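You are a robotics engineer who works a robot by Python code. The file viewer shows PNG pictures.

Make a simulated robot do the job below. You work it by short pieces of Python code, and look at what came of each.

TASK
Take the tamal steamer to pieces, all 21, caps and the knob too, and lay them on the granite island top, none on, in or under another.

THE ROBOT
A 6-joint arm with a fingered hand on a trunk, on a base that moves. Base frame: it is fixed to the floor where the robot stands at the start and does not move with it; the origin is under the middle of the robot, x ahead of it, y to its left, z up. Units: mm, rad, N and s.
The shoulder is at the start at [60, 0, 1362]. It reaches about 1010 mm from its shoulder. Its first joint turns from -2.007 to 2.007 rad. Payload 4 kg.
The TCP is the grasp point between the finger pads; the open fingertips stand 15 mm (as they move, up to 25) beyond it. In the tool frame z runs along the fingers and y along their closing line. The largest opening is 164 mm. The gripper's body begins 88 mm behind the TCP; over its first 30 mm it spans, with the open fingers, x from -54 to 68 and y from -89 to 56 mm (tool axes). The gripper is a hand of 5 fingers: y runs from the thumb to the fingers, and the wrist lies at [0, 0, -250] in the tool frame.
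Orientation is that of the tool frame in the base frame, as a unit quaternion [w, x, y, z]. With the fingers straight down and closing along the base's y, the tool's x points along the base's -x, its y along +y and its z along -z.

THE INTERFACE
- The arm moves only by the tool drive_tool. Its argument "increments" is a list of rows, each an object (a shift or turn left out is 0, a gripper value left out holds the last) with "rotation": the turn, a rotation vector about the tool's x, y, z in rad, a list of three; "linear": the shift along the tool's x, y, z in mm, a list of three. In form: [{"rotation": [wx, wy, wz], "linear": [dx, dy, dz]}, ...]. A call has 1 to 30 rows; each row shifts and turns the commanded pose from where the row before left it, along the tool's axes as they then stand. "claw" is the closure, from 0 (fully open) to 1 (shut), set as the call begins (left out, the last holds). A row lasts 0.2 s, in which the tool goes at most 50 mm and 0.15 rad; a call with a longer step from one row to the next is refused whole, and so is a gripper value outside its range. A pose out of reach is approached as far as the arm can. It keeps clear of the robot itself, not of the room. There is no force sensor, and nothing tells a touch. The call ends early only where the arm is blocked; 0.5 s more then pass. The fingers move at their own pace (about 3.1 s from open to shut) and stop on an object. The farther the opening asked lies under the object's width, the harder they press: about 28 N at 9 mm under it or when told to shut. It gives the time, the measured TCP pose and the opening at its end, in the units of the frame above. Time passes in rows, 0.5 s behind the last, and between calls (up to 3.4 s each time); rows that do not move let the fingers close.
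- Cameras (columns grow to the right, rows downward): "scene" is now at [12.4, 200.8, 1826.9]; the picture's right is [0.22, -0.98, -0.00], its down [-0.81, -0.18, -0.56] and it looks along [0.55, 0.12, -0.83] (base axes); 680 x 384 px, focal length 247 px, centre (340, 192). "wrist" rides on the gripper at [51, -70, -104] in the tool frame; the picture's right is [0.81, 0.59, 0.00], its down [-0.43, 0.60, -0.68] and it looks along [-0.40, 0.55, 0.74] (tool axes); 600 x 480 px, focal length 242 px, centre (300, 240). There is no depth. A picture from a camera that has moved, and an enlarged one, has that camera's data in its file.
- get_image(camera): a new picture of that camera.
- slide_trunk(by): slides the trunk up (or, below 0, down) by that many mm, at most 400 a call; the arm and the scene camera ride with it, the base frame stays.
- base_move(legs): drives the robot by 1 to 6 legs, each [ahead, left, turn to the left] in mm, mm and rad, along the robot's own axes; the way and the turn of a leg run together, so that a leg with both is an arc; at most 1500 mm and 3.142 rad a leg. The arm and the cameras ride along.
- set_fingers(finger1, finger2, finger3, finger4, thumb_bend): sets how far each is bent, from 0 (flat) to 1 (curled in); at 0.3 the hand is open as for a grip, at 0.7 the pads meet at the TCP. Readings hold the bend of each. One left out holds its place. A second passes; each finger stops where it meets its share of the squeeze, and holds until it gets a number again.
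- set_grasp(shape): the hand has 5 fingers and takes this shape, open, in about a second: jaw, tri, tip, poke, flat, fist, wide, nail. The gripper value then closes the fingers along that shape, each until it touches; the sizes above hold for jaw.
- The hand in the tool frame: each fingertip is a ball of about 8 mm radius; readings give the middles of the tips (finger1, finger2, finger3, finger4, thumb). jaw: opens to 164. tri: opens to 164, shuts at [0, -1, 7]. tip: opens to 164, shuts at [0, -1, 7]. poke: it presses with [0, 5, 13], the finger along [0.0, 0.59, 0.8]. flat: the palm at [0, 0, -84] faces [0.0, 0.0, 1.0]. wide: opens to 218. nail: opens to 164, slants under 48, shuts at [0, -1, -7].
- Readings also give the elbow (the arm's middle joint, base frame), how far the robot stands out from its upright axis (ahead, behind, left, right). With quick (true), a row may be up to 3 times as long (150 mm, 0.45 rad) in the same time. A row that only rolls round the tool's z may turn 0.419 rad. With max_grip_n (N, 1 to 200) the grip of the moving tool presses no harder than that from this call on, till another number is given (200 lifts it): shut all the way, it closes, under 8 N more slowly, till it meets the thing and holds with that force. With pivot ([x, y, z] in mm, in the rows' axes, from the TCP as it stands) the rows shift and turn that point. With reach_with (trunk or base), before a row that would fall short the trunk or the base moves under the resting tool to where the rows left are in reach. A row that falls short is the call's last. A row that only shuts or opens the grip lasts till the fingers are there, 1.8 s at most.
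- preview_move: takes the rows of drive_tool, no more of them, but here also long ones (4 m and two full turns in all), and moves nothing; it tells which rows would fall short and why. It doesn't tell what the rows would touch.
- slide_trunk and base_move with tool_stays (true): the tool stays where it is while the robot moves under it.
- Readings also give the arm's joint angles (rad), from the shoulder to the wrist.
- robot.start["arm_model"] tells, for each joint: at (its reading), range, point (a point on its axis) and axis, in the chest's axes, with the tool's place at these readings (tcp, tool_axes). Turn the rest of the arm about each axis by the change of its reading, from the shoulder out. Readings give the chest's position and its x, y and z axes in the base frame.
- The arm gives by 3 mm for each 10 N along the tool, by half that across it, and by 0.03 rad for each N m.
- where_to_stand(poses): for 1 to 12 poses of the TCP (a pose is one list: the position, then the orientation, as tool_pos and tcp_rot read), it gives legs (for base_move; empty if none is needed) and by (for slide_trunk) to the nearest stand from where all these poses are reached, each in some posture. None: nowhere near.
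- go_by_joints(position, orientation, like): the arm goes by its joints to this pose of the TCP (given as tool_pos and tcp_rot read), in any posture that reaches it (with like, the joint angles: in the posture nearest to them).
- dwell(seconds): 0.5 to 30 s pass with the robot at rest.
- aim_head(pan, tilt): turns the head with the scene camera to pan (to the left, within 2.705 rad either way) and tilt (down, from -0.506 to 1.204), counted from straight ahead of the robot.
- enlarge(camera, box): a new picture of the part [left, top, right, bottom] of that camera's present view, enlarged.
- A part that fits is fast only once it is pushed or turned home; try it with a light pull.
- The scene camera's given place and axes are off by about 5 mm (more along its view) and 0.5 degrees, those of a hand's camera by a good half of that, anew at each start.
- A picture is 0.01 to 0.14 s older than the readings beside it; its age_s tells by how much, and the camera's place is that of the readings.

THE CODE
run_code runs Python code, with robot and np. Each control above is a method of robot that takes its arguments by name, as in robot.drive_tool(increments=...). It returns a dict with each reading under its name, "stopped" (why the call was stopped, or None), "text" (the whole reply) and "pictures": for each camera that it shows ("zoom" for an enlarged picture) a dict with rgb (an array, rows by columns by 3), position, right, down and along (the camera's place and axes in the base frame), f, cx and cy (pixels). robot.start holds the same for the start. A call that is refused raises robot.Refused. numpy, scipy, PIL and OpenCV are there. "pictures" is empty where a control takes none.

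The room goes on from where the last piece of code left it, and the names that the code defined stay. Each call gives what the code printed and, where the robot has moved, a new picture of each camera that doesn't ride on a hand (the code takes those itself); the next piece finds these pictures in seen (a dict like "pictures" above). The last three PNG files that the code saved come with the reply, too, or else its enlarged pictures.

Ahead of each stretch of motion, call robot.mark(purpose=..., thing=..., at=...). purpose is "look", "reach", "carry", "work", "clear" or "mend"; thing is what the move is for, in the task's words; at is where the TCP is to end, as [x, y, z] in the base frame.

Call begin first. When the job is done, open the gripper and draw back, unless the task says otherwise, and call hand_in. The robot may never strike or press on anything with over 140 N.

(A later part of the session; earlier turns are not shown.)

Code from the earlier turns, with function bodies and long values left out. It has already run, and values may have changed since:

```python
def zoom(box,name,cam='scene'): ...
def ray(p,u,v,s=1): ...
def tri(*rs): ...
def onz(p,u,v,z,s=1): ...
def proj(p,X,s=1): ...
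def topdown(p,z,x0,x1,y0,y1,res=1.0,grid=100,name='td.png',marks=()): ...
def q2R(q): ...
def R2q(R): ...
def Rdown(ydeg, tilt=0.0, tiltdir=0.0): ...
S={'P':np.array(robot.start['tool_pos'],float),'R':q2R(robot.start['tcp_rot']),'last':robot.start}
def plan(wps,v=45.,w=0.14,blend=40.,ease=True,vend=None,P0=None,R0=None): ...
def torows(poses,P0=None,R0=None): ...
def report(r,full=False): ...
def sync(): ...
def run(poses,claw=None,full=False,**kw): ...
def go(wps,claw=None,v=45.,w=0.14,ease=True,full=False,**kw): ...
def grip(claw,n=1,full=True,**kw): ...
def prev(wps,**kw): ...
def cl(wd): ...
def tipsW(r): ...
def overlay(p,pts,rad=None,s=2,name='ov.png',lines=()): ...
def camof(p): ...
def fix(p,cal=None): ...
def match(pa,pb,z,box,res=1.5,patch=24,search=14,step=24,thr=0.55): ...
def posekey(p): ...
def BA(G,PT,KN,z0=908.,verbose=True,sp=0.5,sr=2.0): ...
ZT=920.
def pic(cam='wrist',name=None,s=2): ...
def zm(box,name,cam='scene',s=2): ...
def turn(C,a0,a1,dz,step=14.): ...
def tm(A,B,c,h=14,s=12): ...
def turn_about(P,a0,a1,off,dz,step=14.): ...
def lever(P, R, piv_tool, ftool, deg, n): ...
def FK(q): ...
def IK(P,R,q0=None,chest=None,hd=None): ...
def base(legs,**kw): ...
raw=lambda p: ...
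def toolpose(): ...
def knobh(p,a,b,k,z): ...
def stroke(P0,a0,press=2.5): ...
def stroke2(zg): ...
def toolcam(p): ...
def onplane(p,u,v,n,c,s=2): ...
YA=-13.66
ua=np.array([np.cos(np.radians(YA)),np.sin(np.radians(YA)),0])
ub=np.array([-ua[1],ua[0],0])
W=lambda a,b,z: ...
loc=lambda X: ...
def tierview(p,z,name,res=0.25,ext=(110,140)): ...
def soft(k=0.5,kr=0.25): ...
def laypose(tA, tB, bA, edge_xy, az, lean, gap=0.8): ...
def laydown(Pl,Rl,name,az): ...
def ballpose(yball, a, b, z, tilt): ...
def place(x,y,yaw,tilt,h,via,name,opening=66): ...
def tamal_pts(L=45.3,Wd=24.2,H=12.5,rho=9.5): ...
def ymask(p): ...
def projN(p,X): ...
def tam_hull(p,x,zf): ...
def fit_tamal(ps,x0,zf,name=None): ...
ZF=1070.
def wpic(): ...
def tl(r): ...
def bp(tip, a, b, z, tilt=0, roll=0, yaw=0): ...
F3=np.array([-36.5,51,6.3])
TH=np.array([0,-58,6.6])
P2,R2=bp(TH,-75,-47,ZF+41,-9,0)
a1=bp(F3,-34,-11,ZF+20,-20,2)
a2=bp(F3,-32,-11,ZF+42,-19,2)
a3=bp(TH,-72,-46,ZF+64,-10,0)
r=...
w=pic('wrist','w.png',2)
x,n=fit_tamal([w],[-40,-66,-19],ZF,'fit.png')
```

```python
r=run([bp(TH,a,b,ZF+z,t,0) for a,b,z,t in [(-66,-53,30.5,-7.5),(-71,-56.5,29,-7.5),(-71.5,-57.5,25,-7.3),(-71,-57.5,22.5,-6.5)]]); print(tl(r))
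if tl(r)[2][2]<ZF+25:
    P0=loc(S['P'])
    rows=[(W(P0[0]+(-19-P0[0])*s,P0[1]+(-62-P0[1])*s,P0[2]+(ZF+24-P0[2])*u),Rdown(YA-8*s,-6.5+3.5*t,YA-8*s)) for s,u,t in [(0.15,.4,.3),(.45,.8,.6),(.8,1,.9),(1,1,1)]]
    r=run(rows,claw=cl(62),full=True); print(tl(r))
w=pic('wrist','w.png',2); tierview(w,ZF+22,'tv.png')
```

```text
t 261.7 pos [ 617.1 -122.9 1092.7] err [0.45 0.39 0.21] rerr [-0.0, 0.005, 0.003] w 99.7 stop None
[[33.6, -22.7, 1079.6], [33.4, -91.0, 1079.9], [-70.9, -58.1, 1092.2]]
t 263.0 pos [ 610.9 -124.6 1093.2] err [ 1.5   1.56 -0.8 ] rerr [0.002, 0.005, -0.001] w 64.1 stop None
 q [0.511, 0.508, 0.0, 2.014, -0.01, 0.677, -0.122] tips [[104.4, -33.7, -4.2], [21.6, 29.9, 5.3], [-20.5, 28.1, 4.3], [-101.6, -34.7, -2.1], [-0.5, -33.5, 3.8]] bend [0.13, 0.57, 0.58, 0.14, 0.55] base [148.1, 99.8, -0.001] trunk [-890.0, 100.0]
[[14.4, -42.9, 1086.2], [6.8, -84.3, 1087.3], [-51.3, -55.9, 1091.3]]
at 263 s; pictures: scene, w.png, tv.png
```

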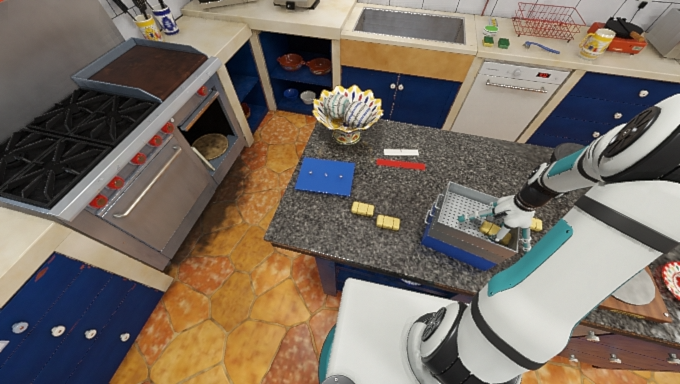

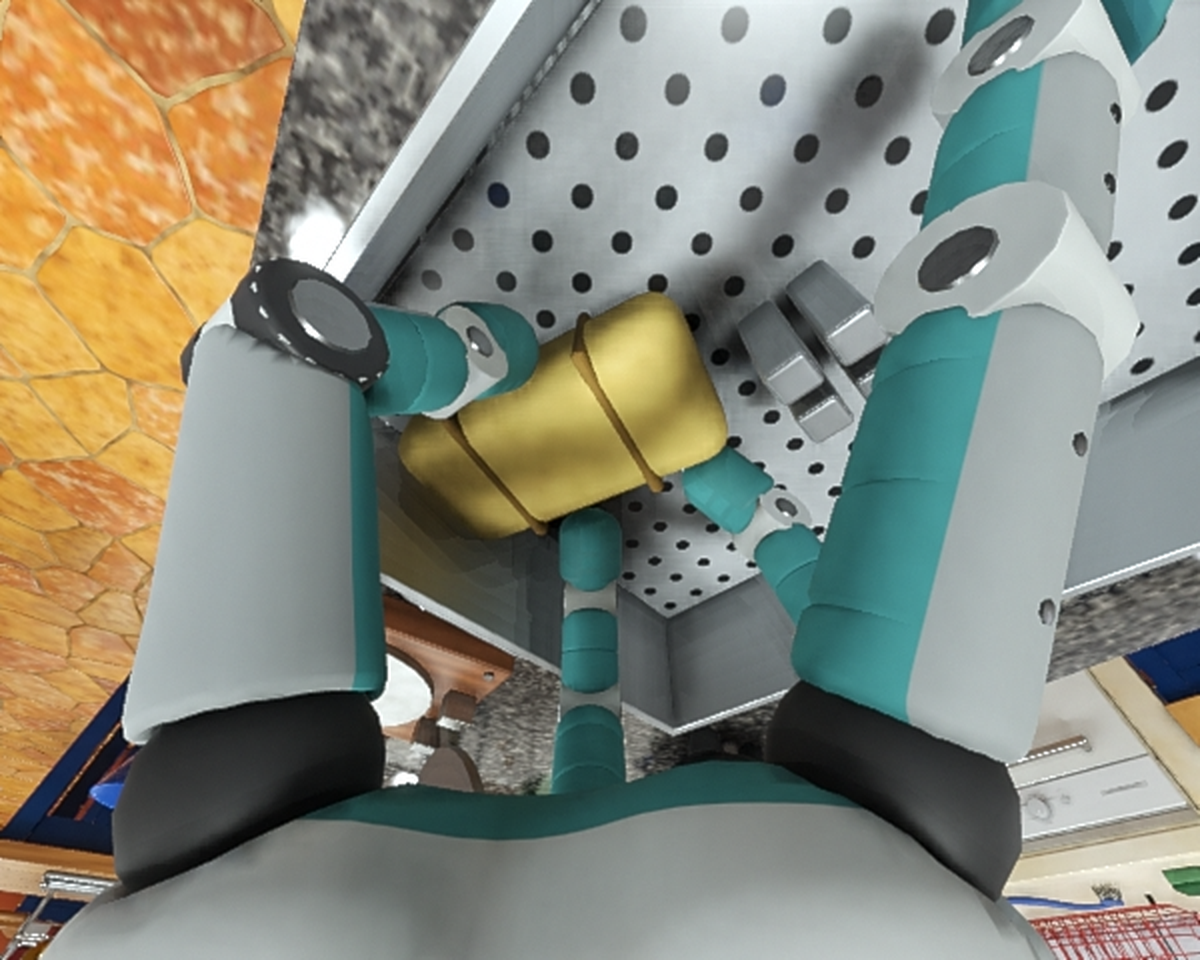

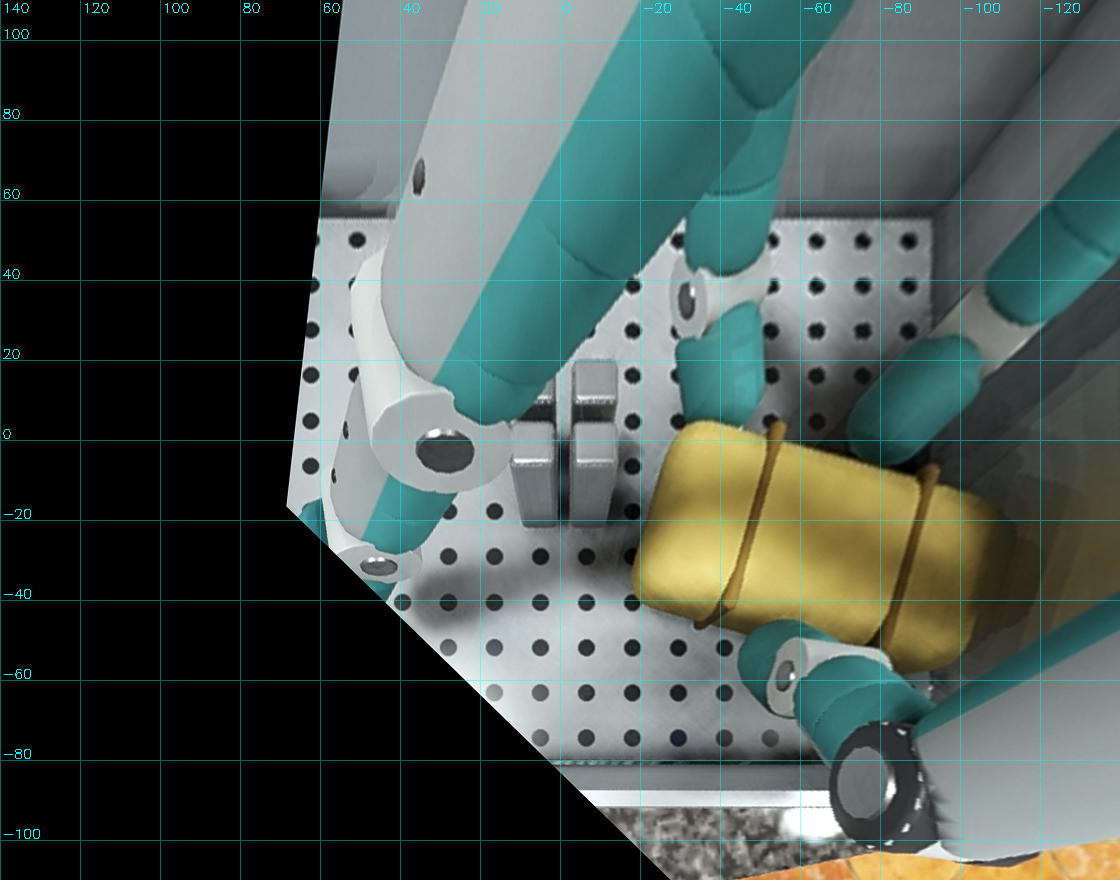

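```python
r=grip(1.0,max_grip_n=10); print(tl(r)); hg=r['tool_pos'][2]-ZF; print(hg)
robot.mark(purpose='carry',thing='tamal (upper tier, near right)',at=[695,-345,ZT+hg])
r=go([(S['P']+2*ua+2*ub+[0,0,18],None,12),(S['P']+3*ua+2*ub+[0,0,62],None,25)],full=True)
w=pic('wrist','w.png',2)
```

```text
t 263.7 pos [ 609.4 -125.3 1096.1] err [0.   0.86 2.1 ] rerr [0.002, 0.005, -0.001] w 57.0 stop None
 q [0.513, 0.506, 0.0, 2.016, -0.01, 0.679, -0.124] tips [[93.3, -29.5, 2.3], [19.5, 29.0, 4.7], [-17.7, 25.9, 5.3], [-100.0, -31.7, -0.2], [0.8, -32.8, 5.5]] bend [0.23, 0.57, 0.59, 0.17, 0.56] base [148.2, 99.8, -0.001] trunk [-890.0, 100.0]
[[11.9, -45.9, 1089.7], [3.6, -82.3, 1089.3], [-51.8, -55.7, 1092.5]]
26.09999999999991
t 265.2 pos [ 612.3 -124.  1156.3] err [-0.48  0.92  0.3 ] rerr [0.002, 0.005, 0.001] w 53.1 stop None
 q [0.506, 0.384, 0.0, 2.004, -0.009, 0.812, -0.12] tips [[90.3, -29.2, 5.7], [19.8, 28.1, 7.0], [-17.1, 25.0, 4.4], [-100.0, -31.7, -0.2], [-0.5, -33.2, 5.2]] bend [0.26, 0.57, 0.59, 0.17, 0.57] base [148.1, 99.8, -0.001] trunk [-890.0, 100.0]
at 265 s; pictures: scene, w.png
```

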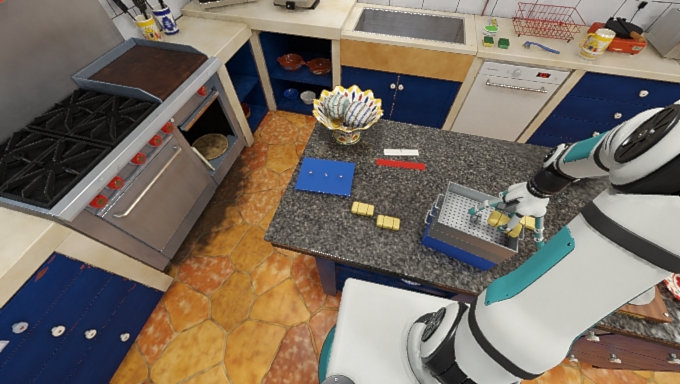

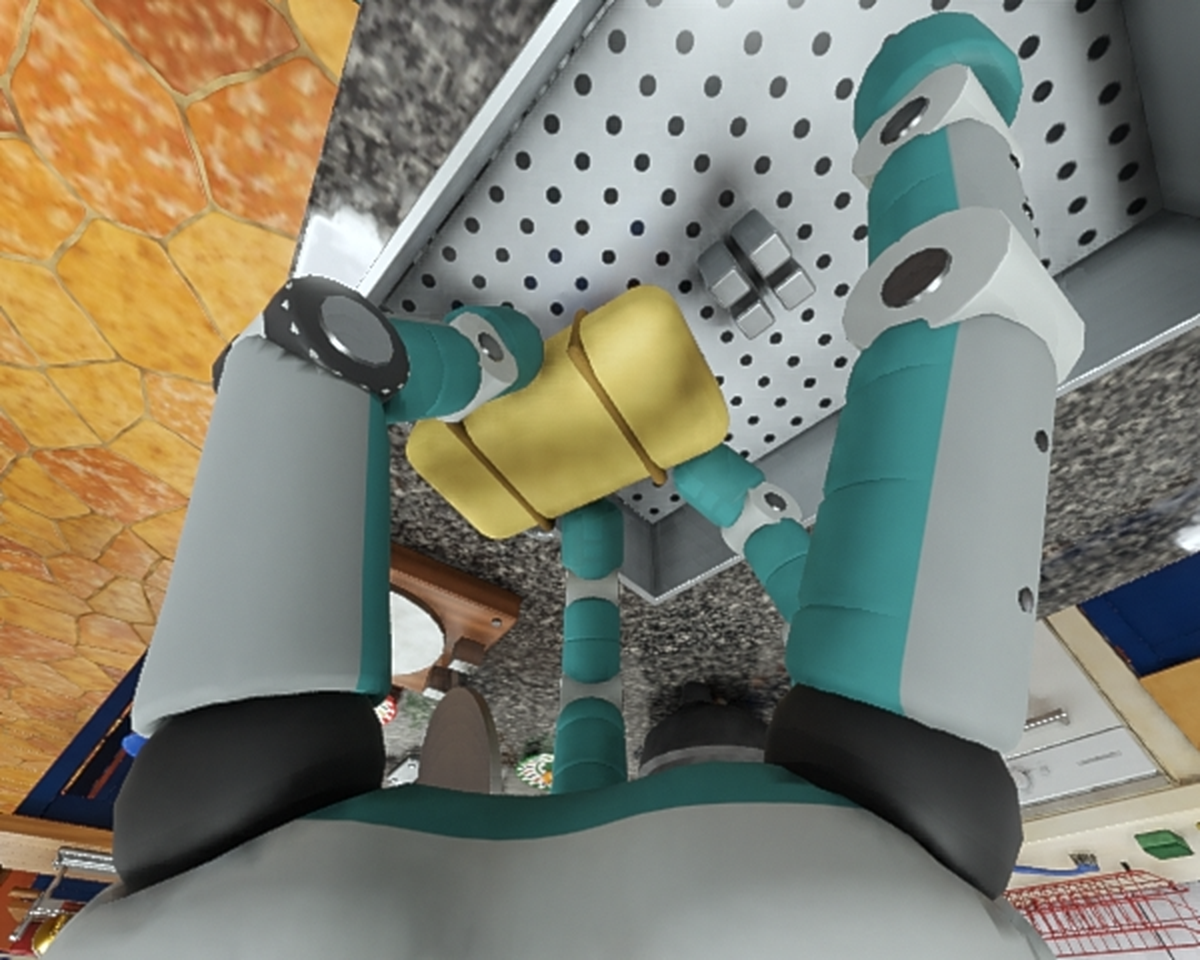

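```python
R=place(690,-342,-8,-3,25.2,[([640,-240,1164],Rdown(-16,-3,-16),40),([686,-345,1155],Rdown(-9,-3,-9)),([690,-344,1070],None)],'tamal (upper tier, near right)')
w=pic('wrist','w.png',2); p=zm([400,150,600,290],'z.png')
print(robot.start.keys())
```

```text
t 268.9 pos [ 690.1 -340.5  956.1] err [ 0.1  1.5 -1.1] rerr [0.005, 0.004, -0.002] w 52.6 stop None
t 269.9 pos [ 690.6 -340.   948.3] err [0.6 2.  3.1] rerr [0.004, 0.006, -0.002] w 52.5 stop None
t 271.4 pos [ 689.4 -340.5  944.9] err [-0.6  1.5 -0.3] rerr [0.005, 0.004, -0.002] w 65.3 stop None
dict_keys(['stopped', 'text', 'time', 'tool_pos', 'tcp_rot', 'width', 'shape', 'bend', 'fingertips', 'joint angles', 'elbow', 'trunk travel left (down, up)', 'robot x, y, heading', 'stands out', 'chest position', 'chest axes', 'head pan, tilt', 'pictures', 'arm_model'])
at 271 s; pictures: scene, w.png, z.png
```

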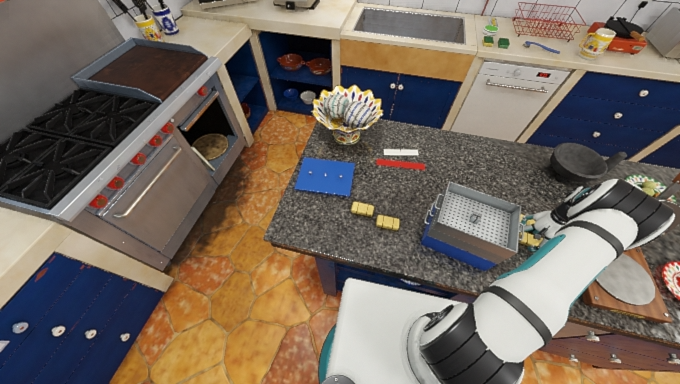

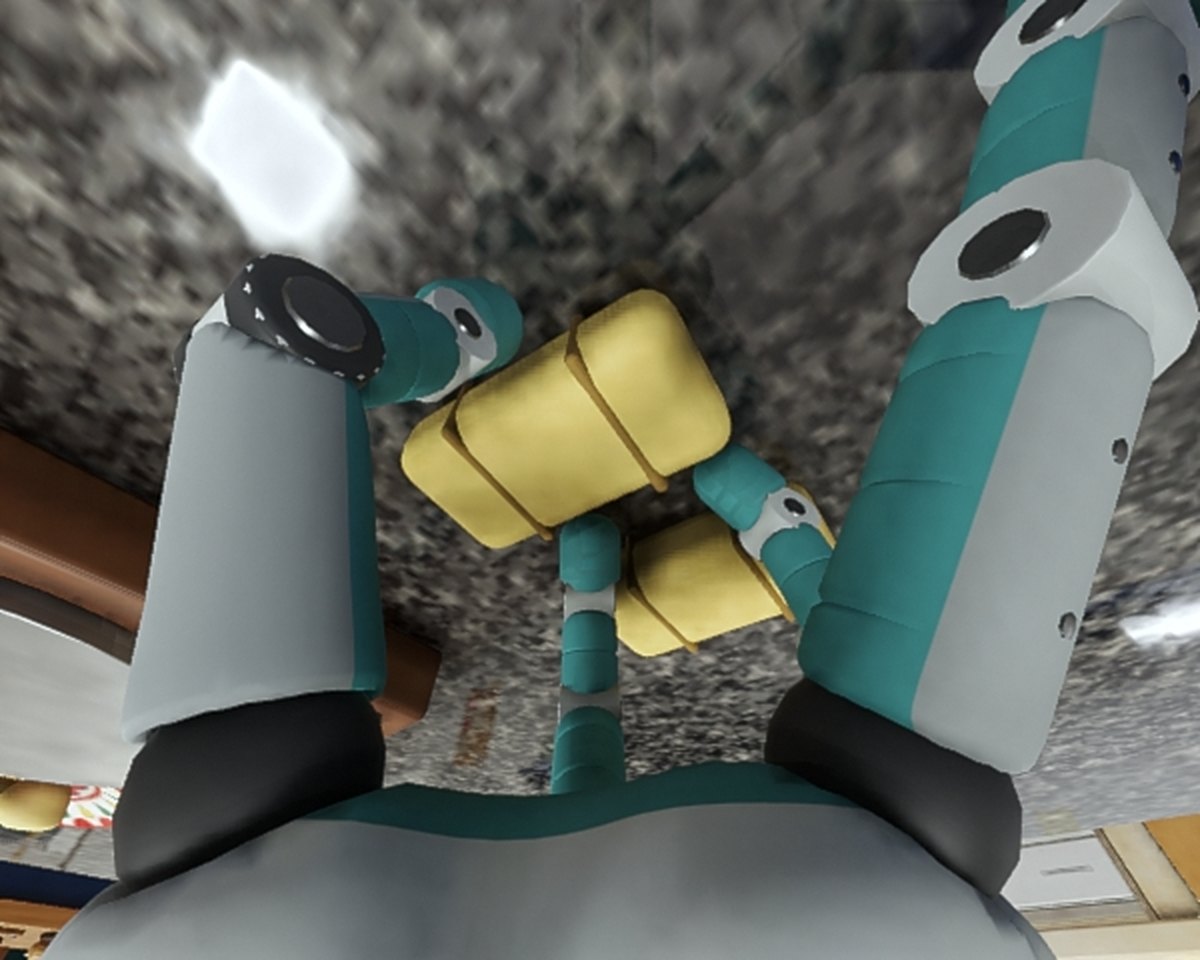

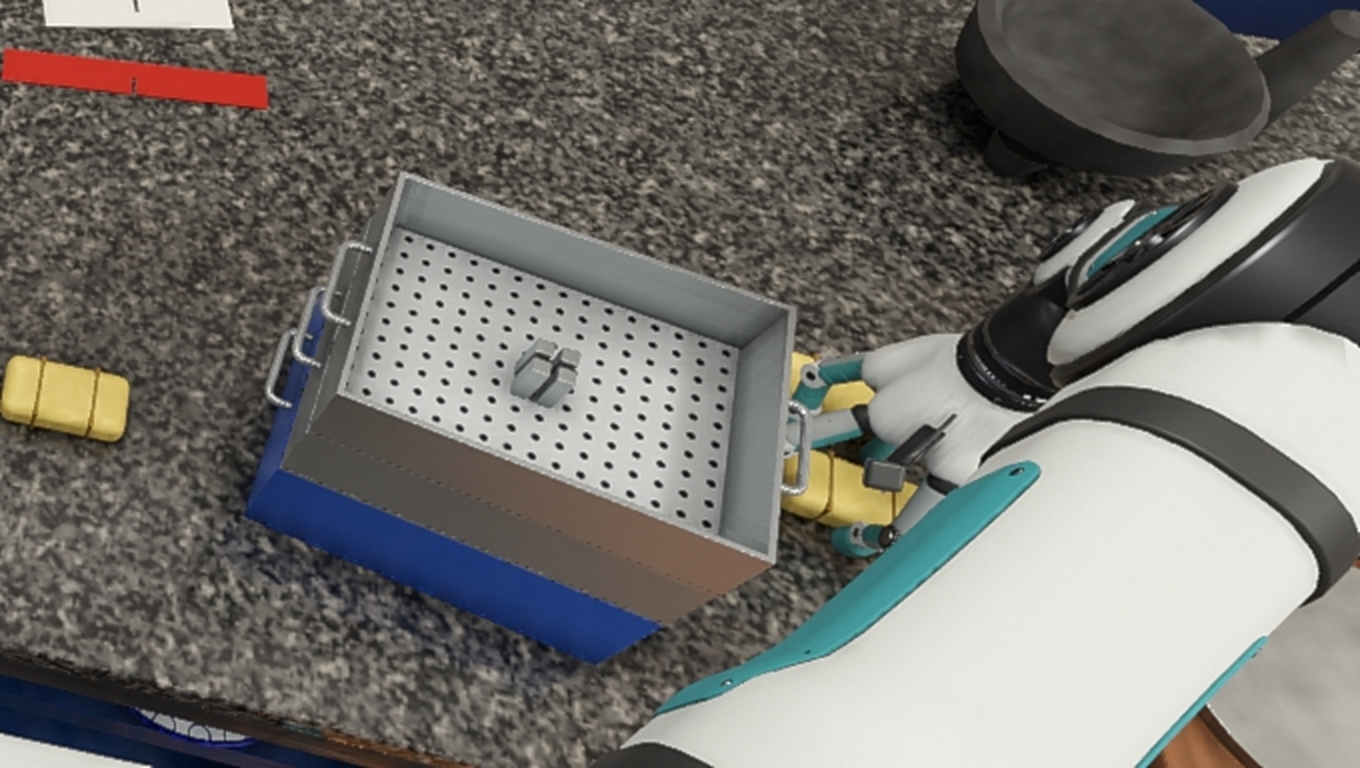

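```python
run(plan([([690,-342,992],R,24)],ease=False))
robot.mark(purpose='reach',thing='centre post of the upper tier',at=W(0,-1,ZF+24).tolist())
r=robot.set_grasp(shape='jaw'); report(r,True)
R0=Rdown(YA); soft()
r=go([([686,-335,1150],Rdown(-10)),(W(0,-120,1172),R0),(W(0,-1,1165),R0),(W(0,-1,ZF+52),R0,20)],claw=cl(48),full=True)
w=pic('wrist','w.png',2); tierview(w,ZF+29,'tv.png')
z=zm([330,90,450,200],'z.png','wrist') if False else None
```

```text
t 272.3 pos [ 690.3 -340.4  993.6] err [0.3 1.6 1.6] rerr [0.002, 0.004, -0.002] w 65.6 stop None
t 273.2 pos [ 690.3 -340.6  993.3] err [0.3 1.4 1.3] rerr [0.005, 0.004, -0.002] w 156.5 stop None
 q [0.735, 1.114, 0.0, 1.182, -0.037, 0.894, -0.569] tips [[87.4, -27.9, 5.7], [52.0, 71.4, 6.7], [-51.7, 70.9, 6.9], [-85.7, -27.5, 6.2], [-0.2, -88.8, 7.3]] bend [0.29, 0.31, 0.31, 0.29, 0.32] base [148.1, 99.8, -0.001] trunk [-890.0, 100.0]
t 277.3 pos [ 641.   -72.4 1120.7] err [-1.26 -1.03 -1.3 ] rerr [-0.003, -0.002, 0.003] w 47.6 stop None
 q [0.382, 0.431, 0.0, 2.049, -0.002, 0.658, -0.145] tips [[29.5, -9.6, 7.3], [18.1, 25.9, 6.9], [-17.6, 25.3, 6.1], [-30.2, -9.5, 5.5], [0.4, -32.0, 7.2]] bend [0.58, 0.58, 0.59, 0.59, 0.58] base [148.1, 99.8, -0.001] trunk [-890.0, 100.0]
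at 277 s; pictures: scene, w.png, tv.png
```

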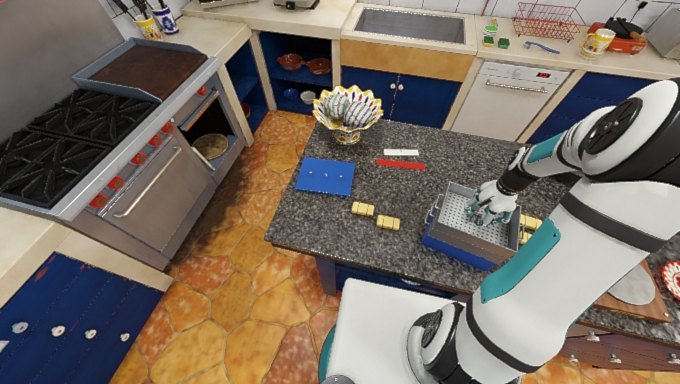

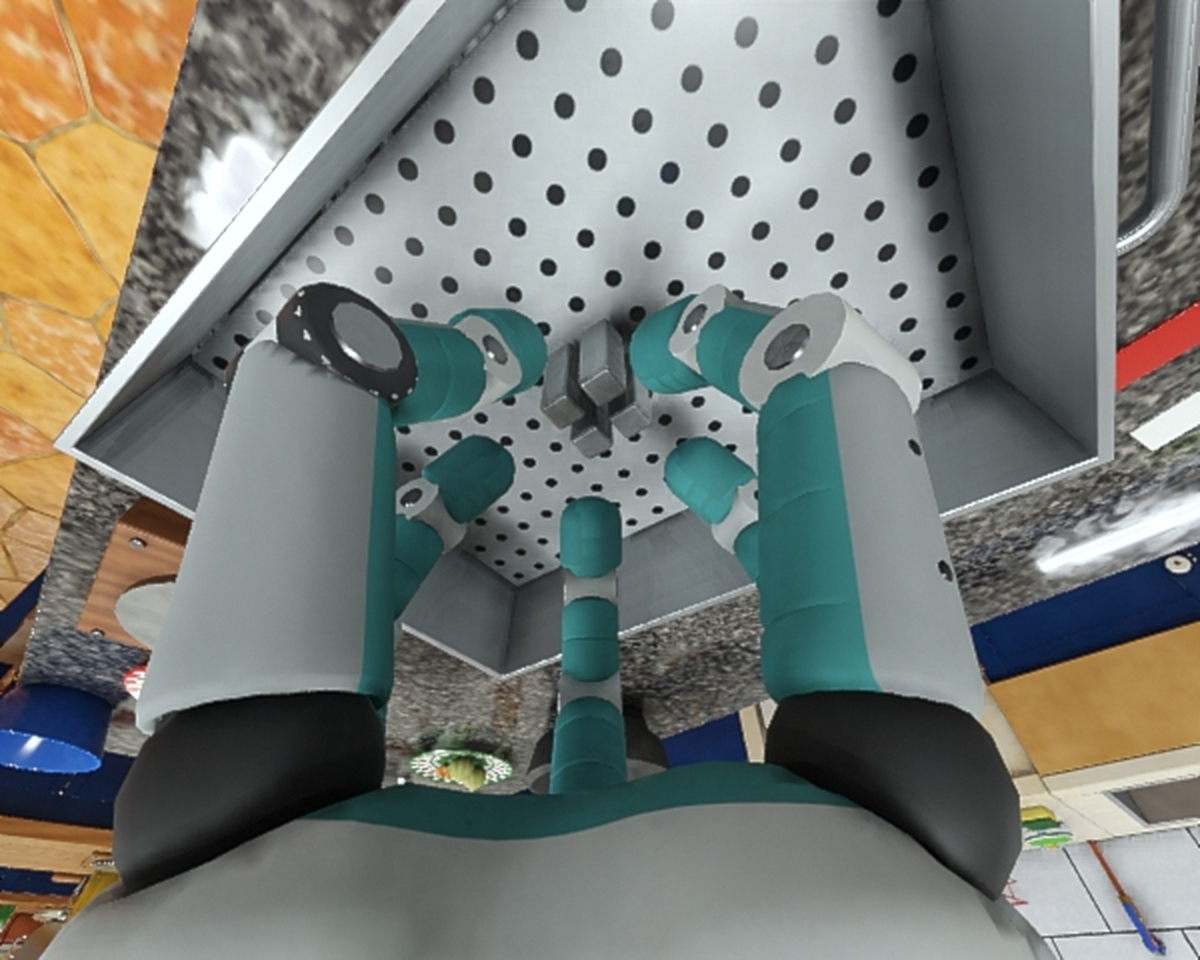

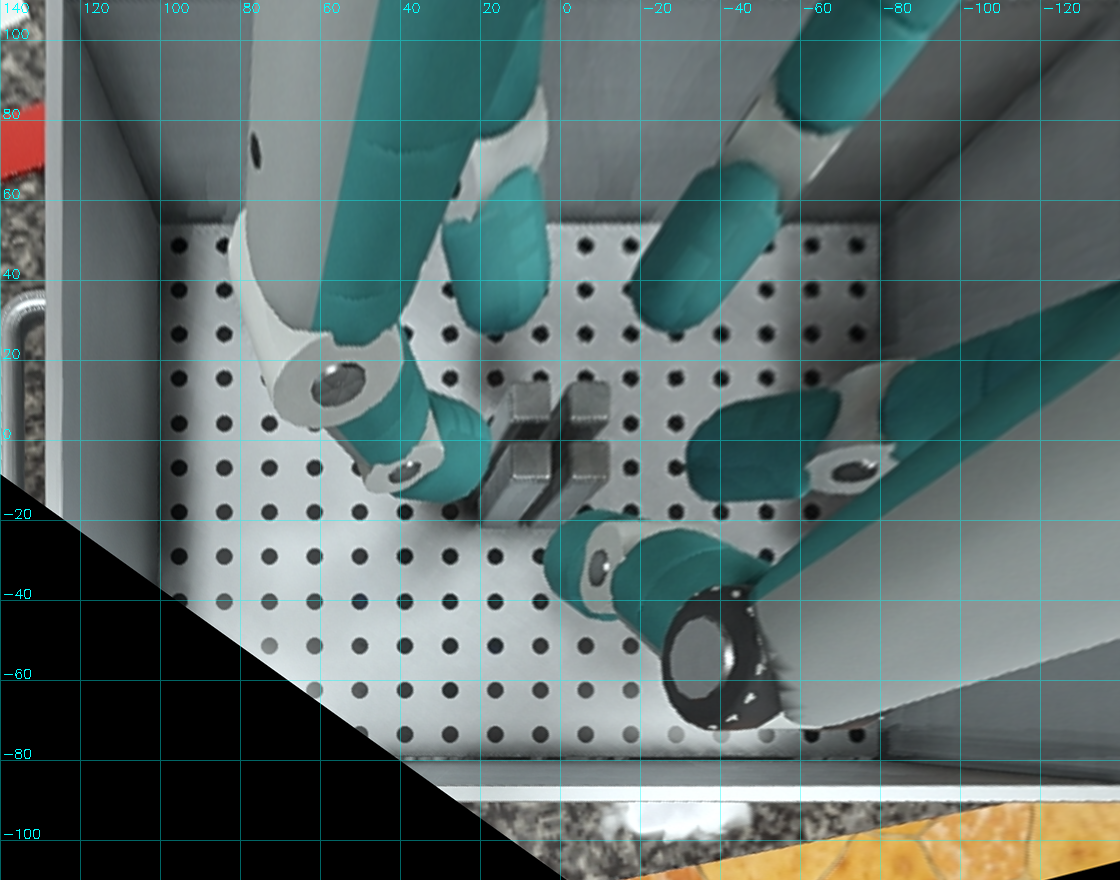

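```python
soft(0.7,0.3)
r=go([(W(1.8,0,ZF+34),R0,12),(W(1.8,0,ZF+23),R0,8)])
r=grip(1.0,max_grip_n=25); print(loc(np.array(r['tool_pos'])))
robot.mark(purpose='carry',thing='perforated plate of the upper tier',at=[835,215,ZT+30])
r=go([(S['P']+[0,0,22],None,7)],full=True)
w=pic('wrist','w.png',2); p=zm([400,150,600,290],'z.png')
```

```text
t 278.7 pos [ 646.1  -69.3 1092.3] err [ 1.85  1.53 -0.7 ] rerr [-0.003, -0.002, 0.003] w 47.6 stop None
t 280.2 pos [ 646.4  -69.6 1092.2] err [ 2.15  1.23 -0.8 ] rerr [-0.003, -0.002, 0.005] w 22.9 stop None
 q [0.375, 0.496, 0.0, 2.04, -0.002, 0.602, -0.14] tips [[18.9, -4.9, 6.9], [8.0, 15.1, 4.8], [-7.1, 15.4, 5.6], [-17.5, -5.9, 5.9], [-0.7, -15.9, 5.3]] bend [0.65, 0.67, 0.67, 0.65, 0.65] base [148.1, 99.8, -0.001] trunk [-890.0, 100.0]
[   3.6    1.7 1092.2]
t 281.6 pos [ 644.8  -69.2 1116.2] err [0.55 1.63 1.2 ] rerr [-0.005, -0.004, -0.003] w 22.9 stop None
 q [0.375, 0.445, 0.0, 2.042, 0.0, 0.649, -0.134] tips [[17.7, -4.7, 6.0], [6.6, 14.4, 3.4], [-7.2, 14.0, 5.0], [-19.0, -6.4, 4.9], [-0.7, -15.9, 5.3]] bend [0.65, 0.67, 0.68, 0.65, 0.65] base [148.1, 99.8, -0.001] trunk [-890.0, 100.0]
at 282 s; pictures: scene, w.png, z.png
```

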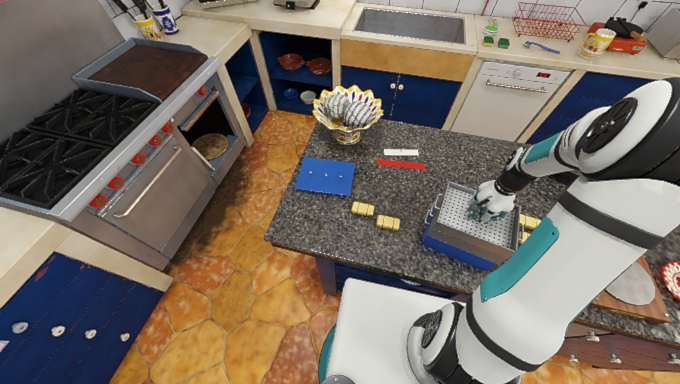

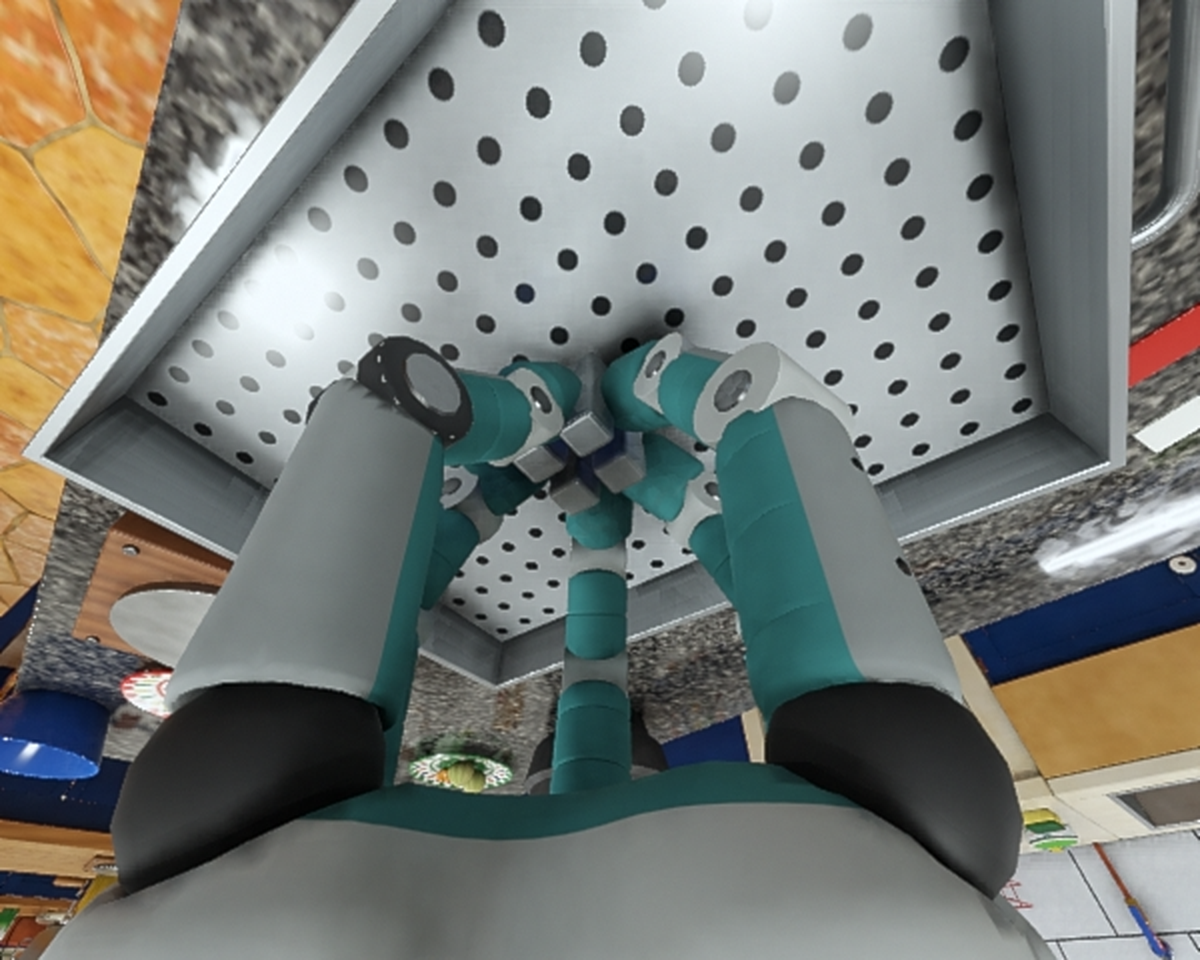

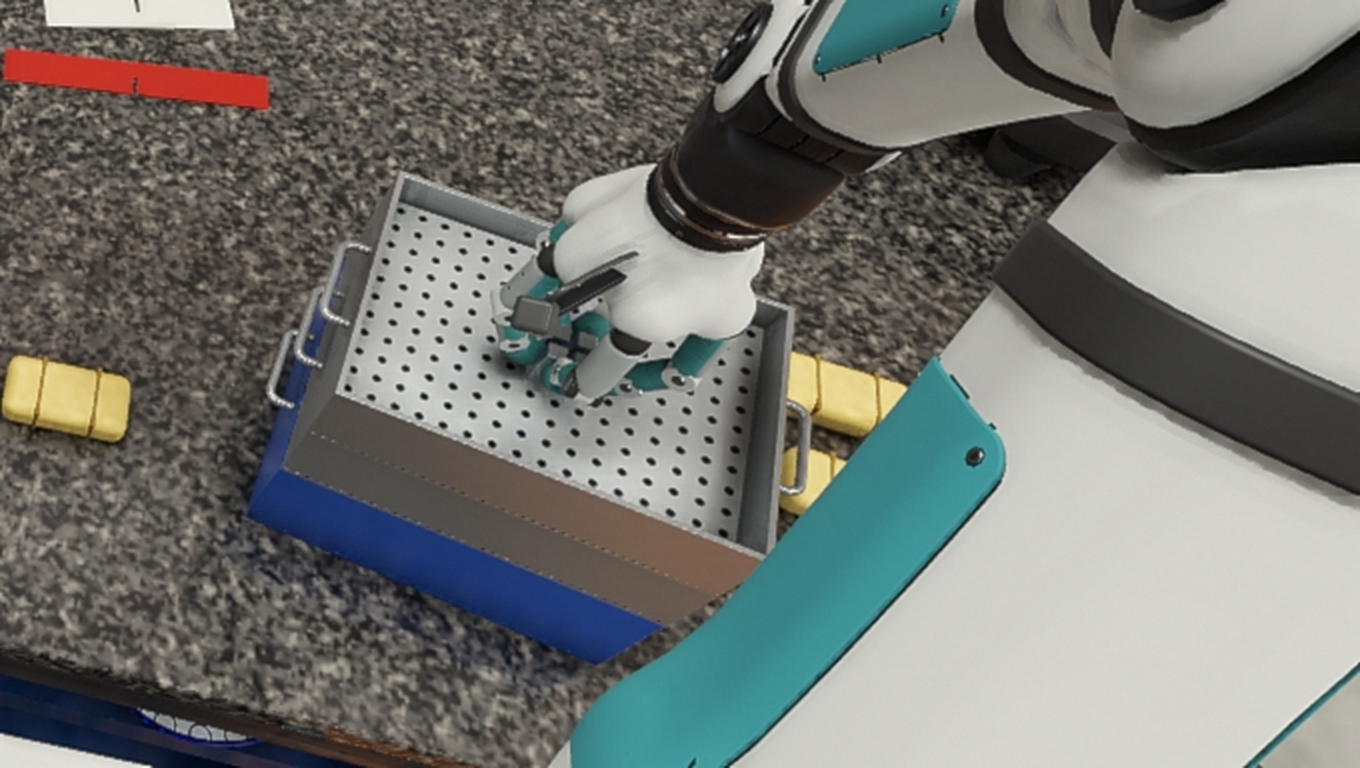

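```python
RA=Rdown(-2)
robot.mark(purpose='carry',thing='perforated plate of the upper tier',at=[592,508,ZT+26])
P=S['P'].copy()
r=go([([P[0],P[1],1172],None,18),([625,130,1178],Rdown(-9),40),([598,400,1110],RA,45),([592,508,ZT+90],RA,40),([592,508,ZT+42],RA,20)],full=True)
w=pic('wrist','w.png',2); p=zm([420,165,550,270],'z.png'); p2=zm([270,150,410,270],'z2.png')
```

```text
t 287.4 pos [593.8 510.  961.6] err [ 1.8  2.  -0.4] rerr [0.0, 0.003, 0.001] w 23.9 stop None
 q [-0.817, 0.948, 0.0, 1.634, -0.002, 0.557, 0.852] tips [[17.7, -5.5, 5.8], [7.9, 12.7, 3.8], [-7.4, 12.9, 5.0], [-18.0, -7.4, 5.8], [-0.6, -16.5, 4.8]] bend [0.65, 0.68, 0.68, 0.65, 0.64] base [148.1, 99.8, -0.001] trunk [-890.0, 100.0]
at 287 s; pictures: scene, w.png, z.png, z2.png
```

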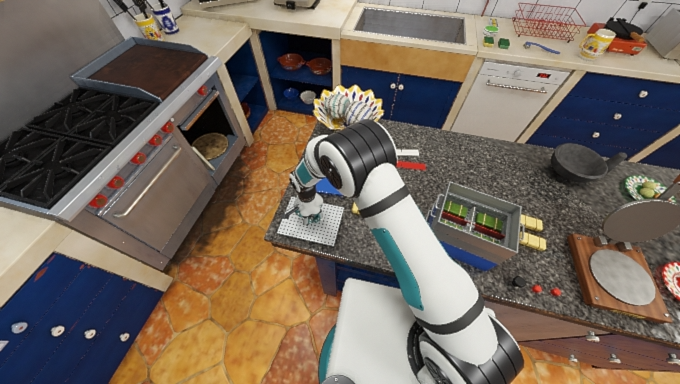

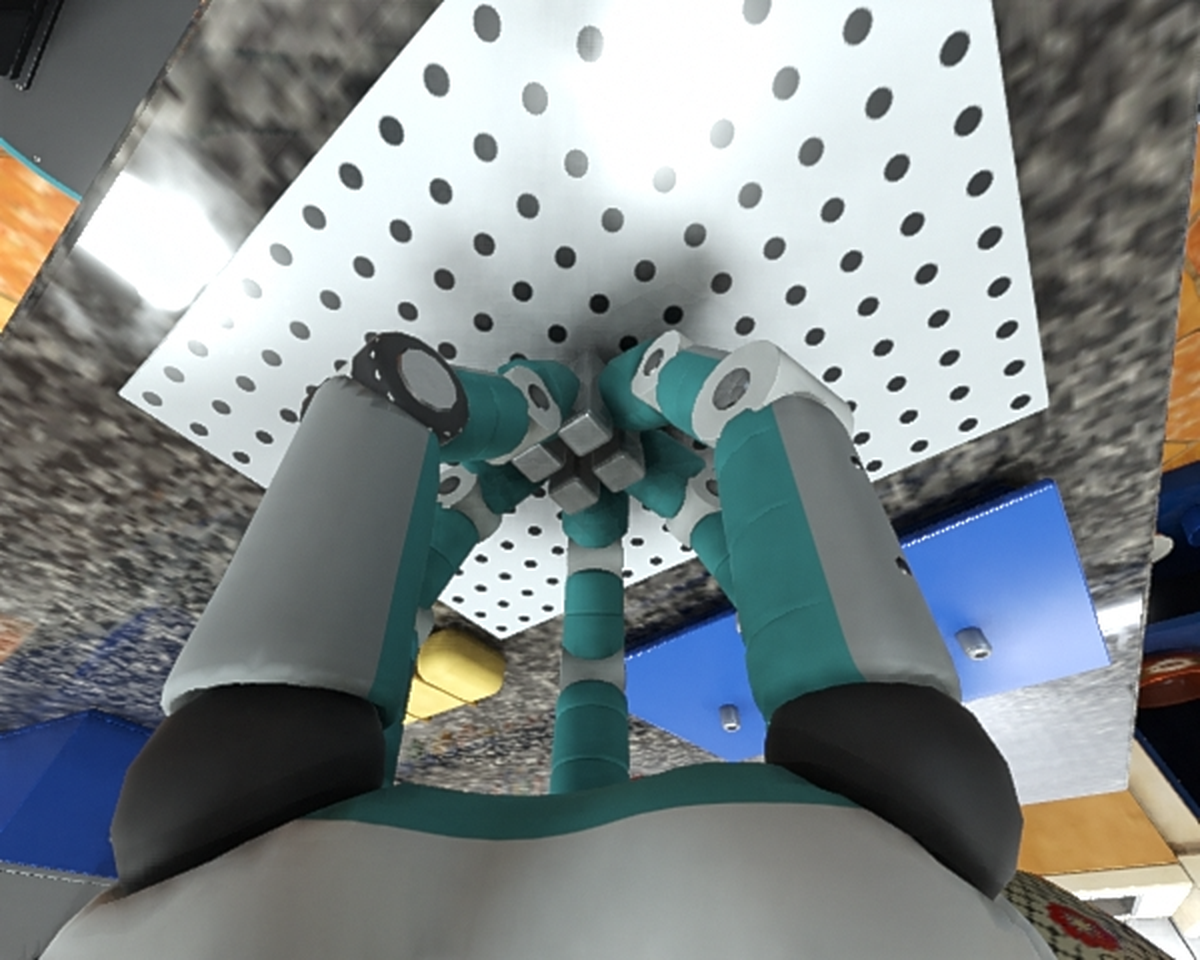

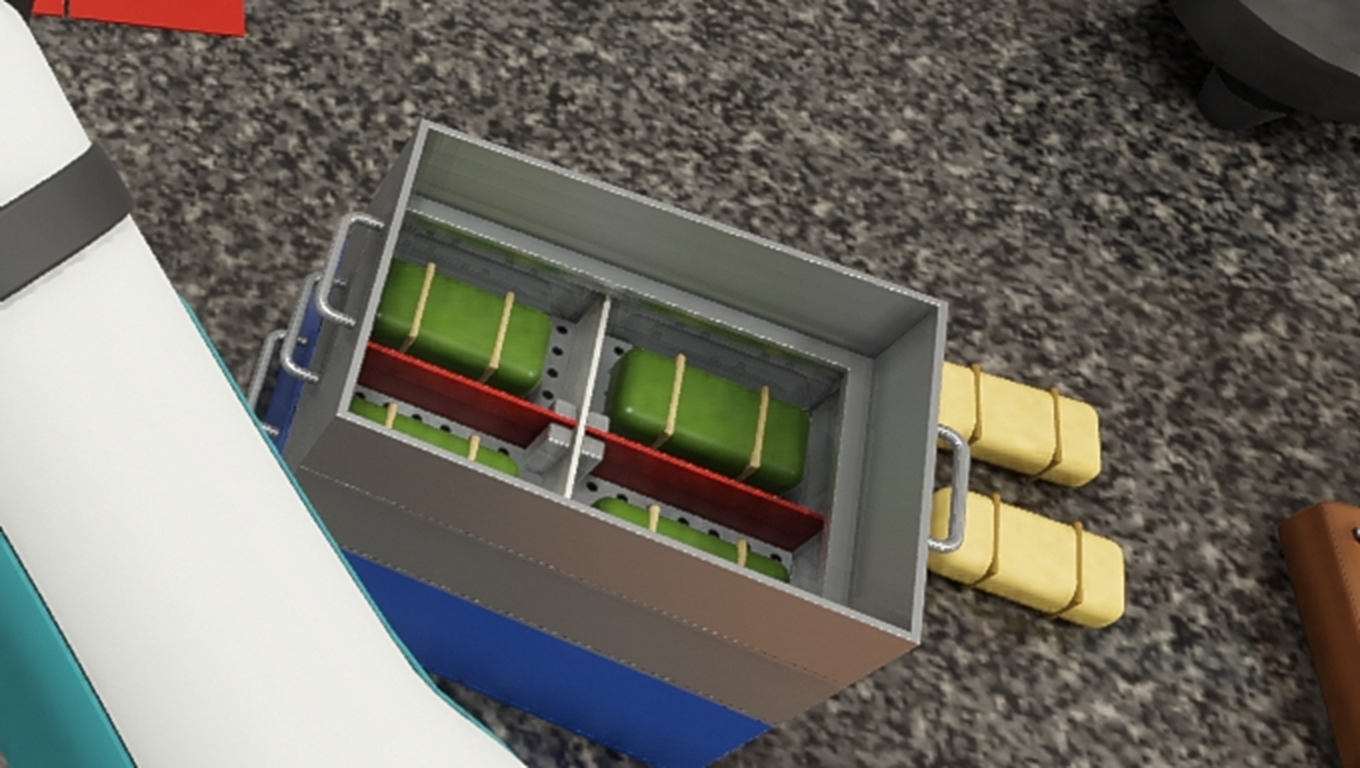

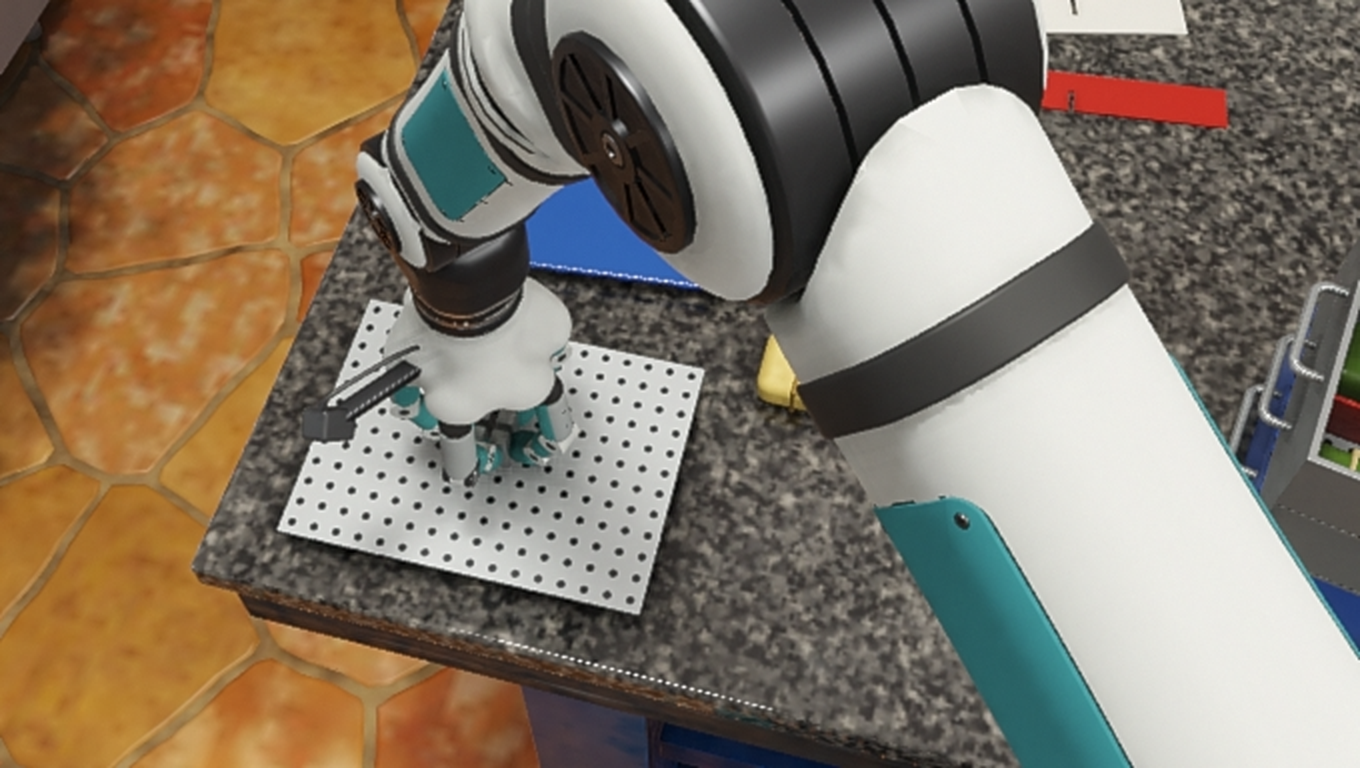

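```python
pz=p
soft(0.6,0.3)
r=go([([592,508,ZT+30],RA,9),([592,508,ZT+24.3],RA,5)])
if r['tool_pos'][2]-S['P'][2]<6:
    robot.mark(purpose='clear',thing='perforated plate of the upper tier',at=[592,508,ZT+75])
    r=grip(cl(50),full=True)
w=pic('wrist','w.png',2)
tierview(pz,1117,'tv1.png'); tierview(pz,1067,'tv2.png')
```

```text
t 288.9 pos [593.1 507.3 945.5] err [ 1.1 -0.7  1.2] rerr [-0.001, 0.007, 0.001] w 23.8 stop None
t 290.6 pos [594.  507.5 947.7] err [ 2.  -0.5  3.4] rerr [0.0, 0.0, 0.004] w 57.4 stop None
 q [-0.815, 0.983, 0.0, 1.62, 0.005, 0.539, 0.845] tips [[31.1, -9.9, 6.5], [18.7, 26.9, 6.3], [-21.0, 27.3, 7.0], [-31.6, -9.5, 7.1], [0.0, -37.8, 5.6]] bend [0.58, 0.58, 0.58, 0.58, 0.54] base [148.2, 99.8, -0.001] trunk [-890.0, 100.0]
at 291 s; pictures: scene, w.png, tv1.png, tv2.png
```

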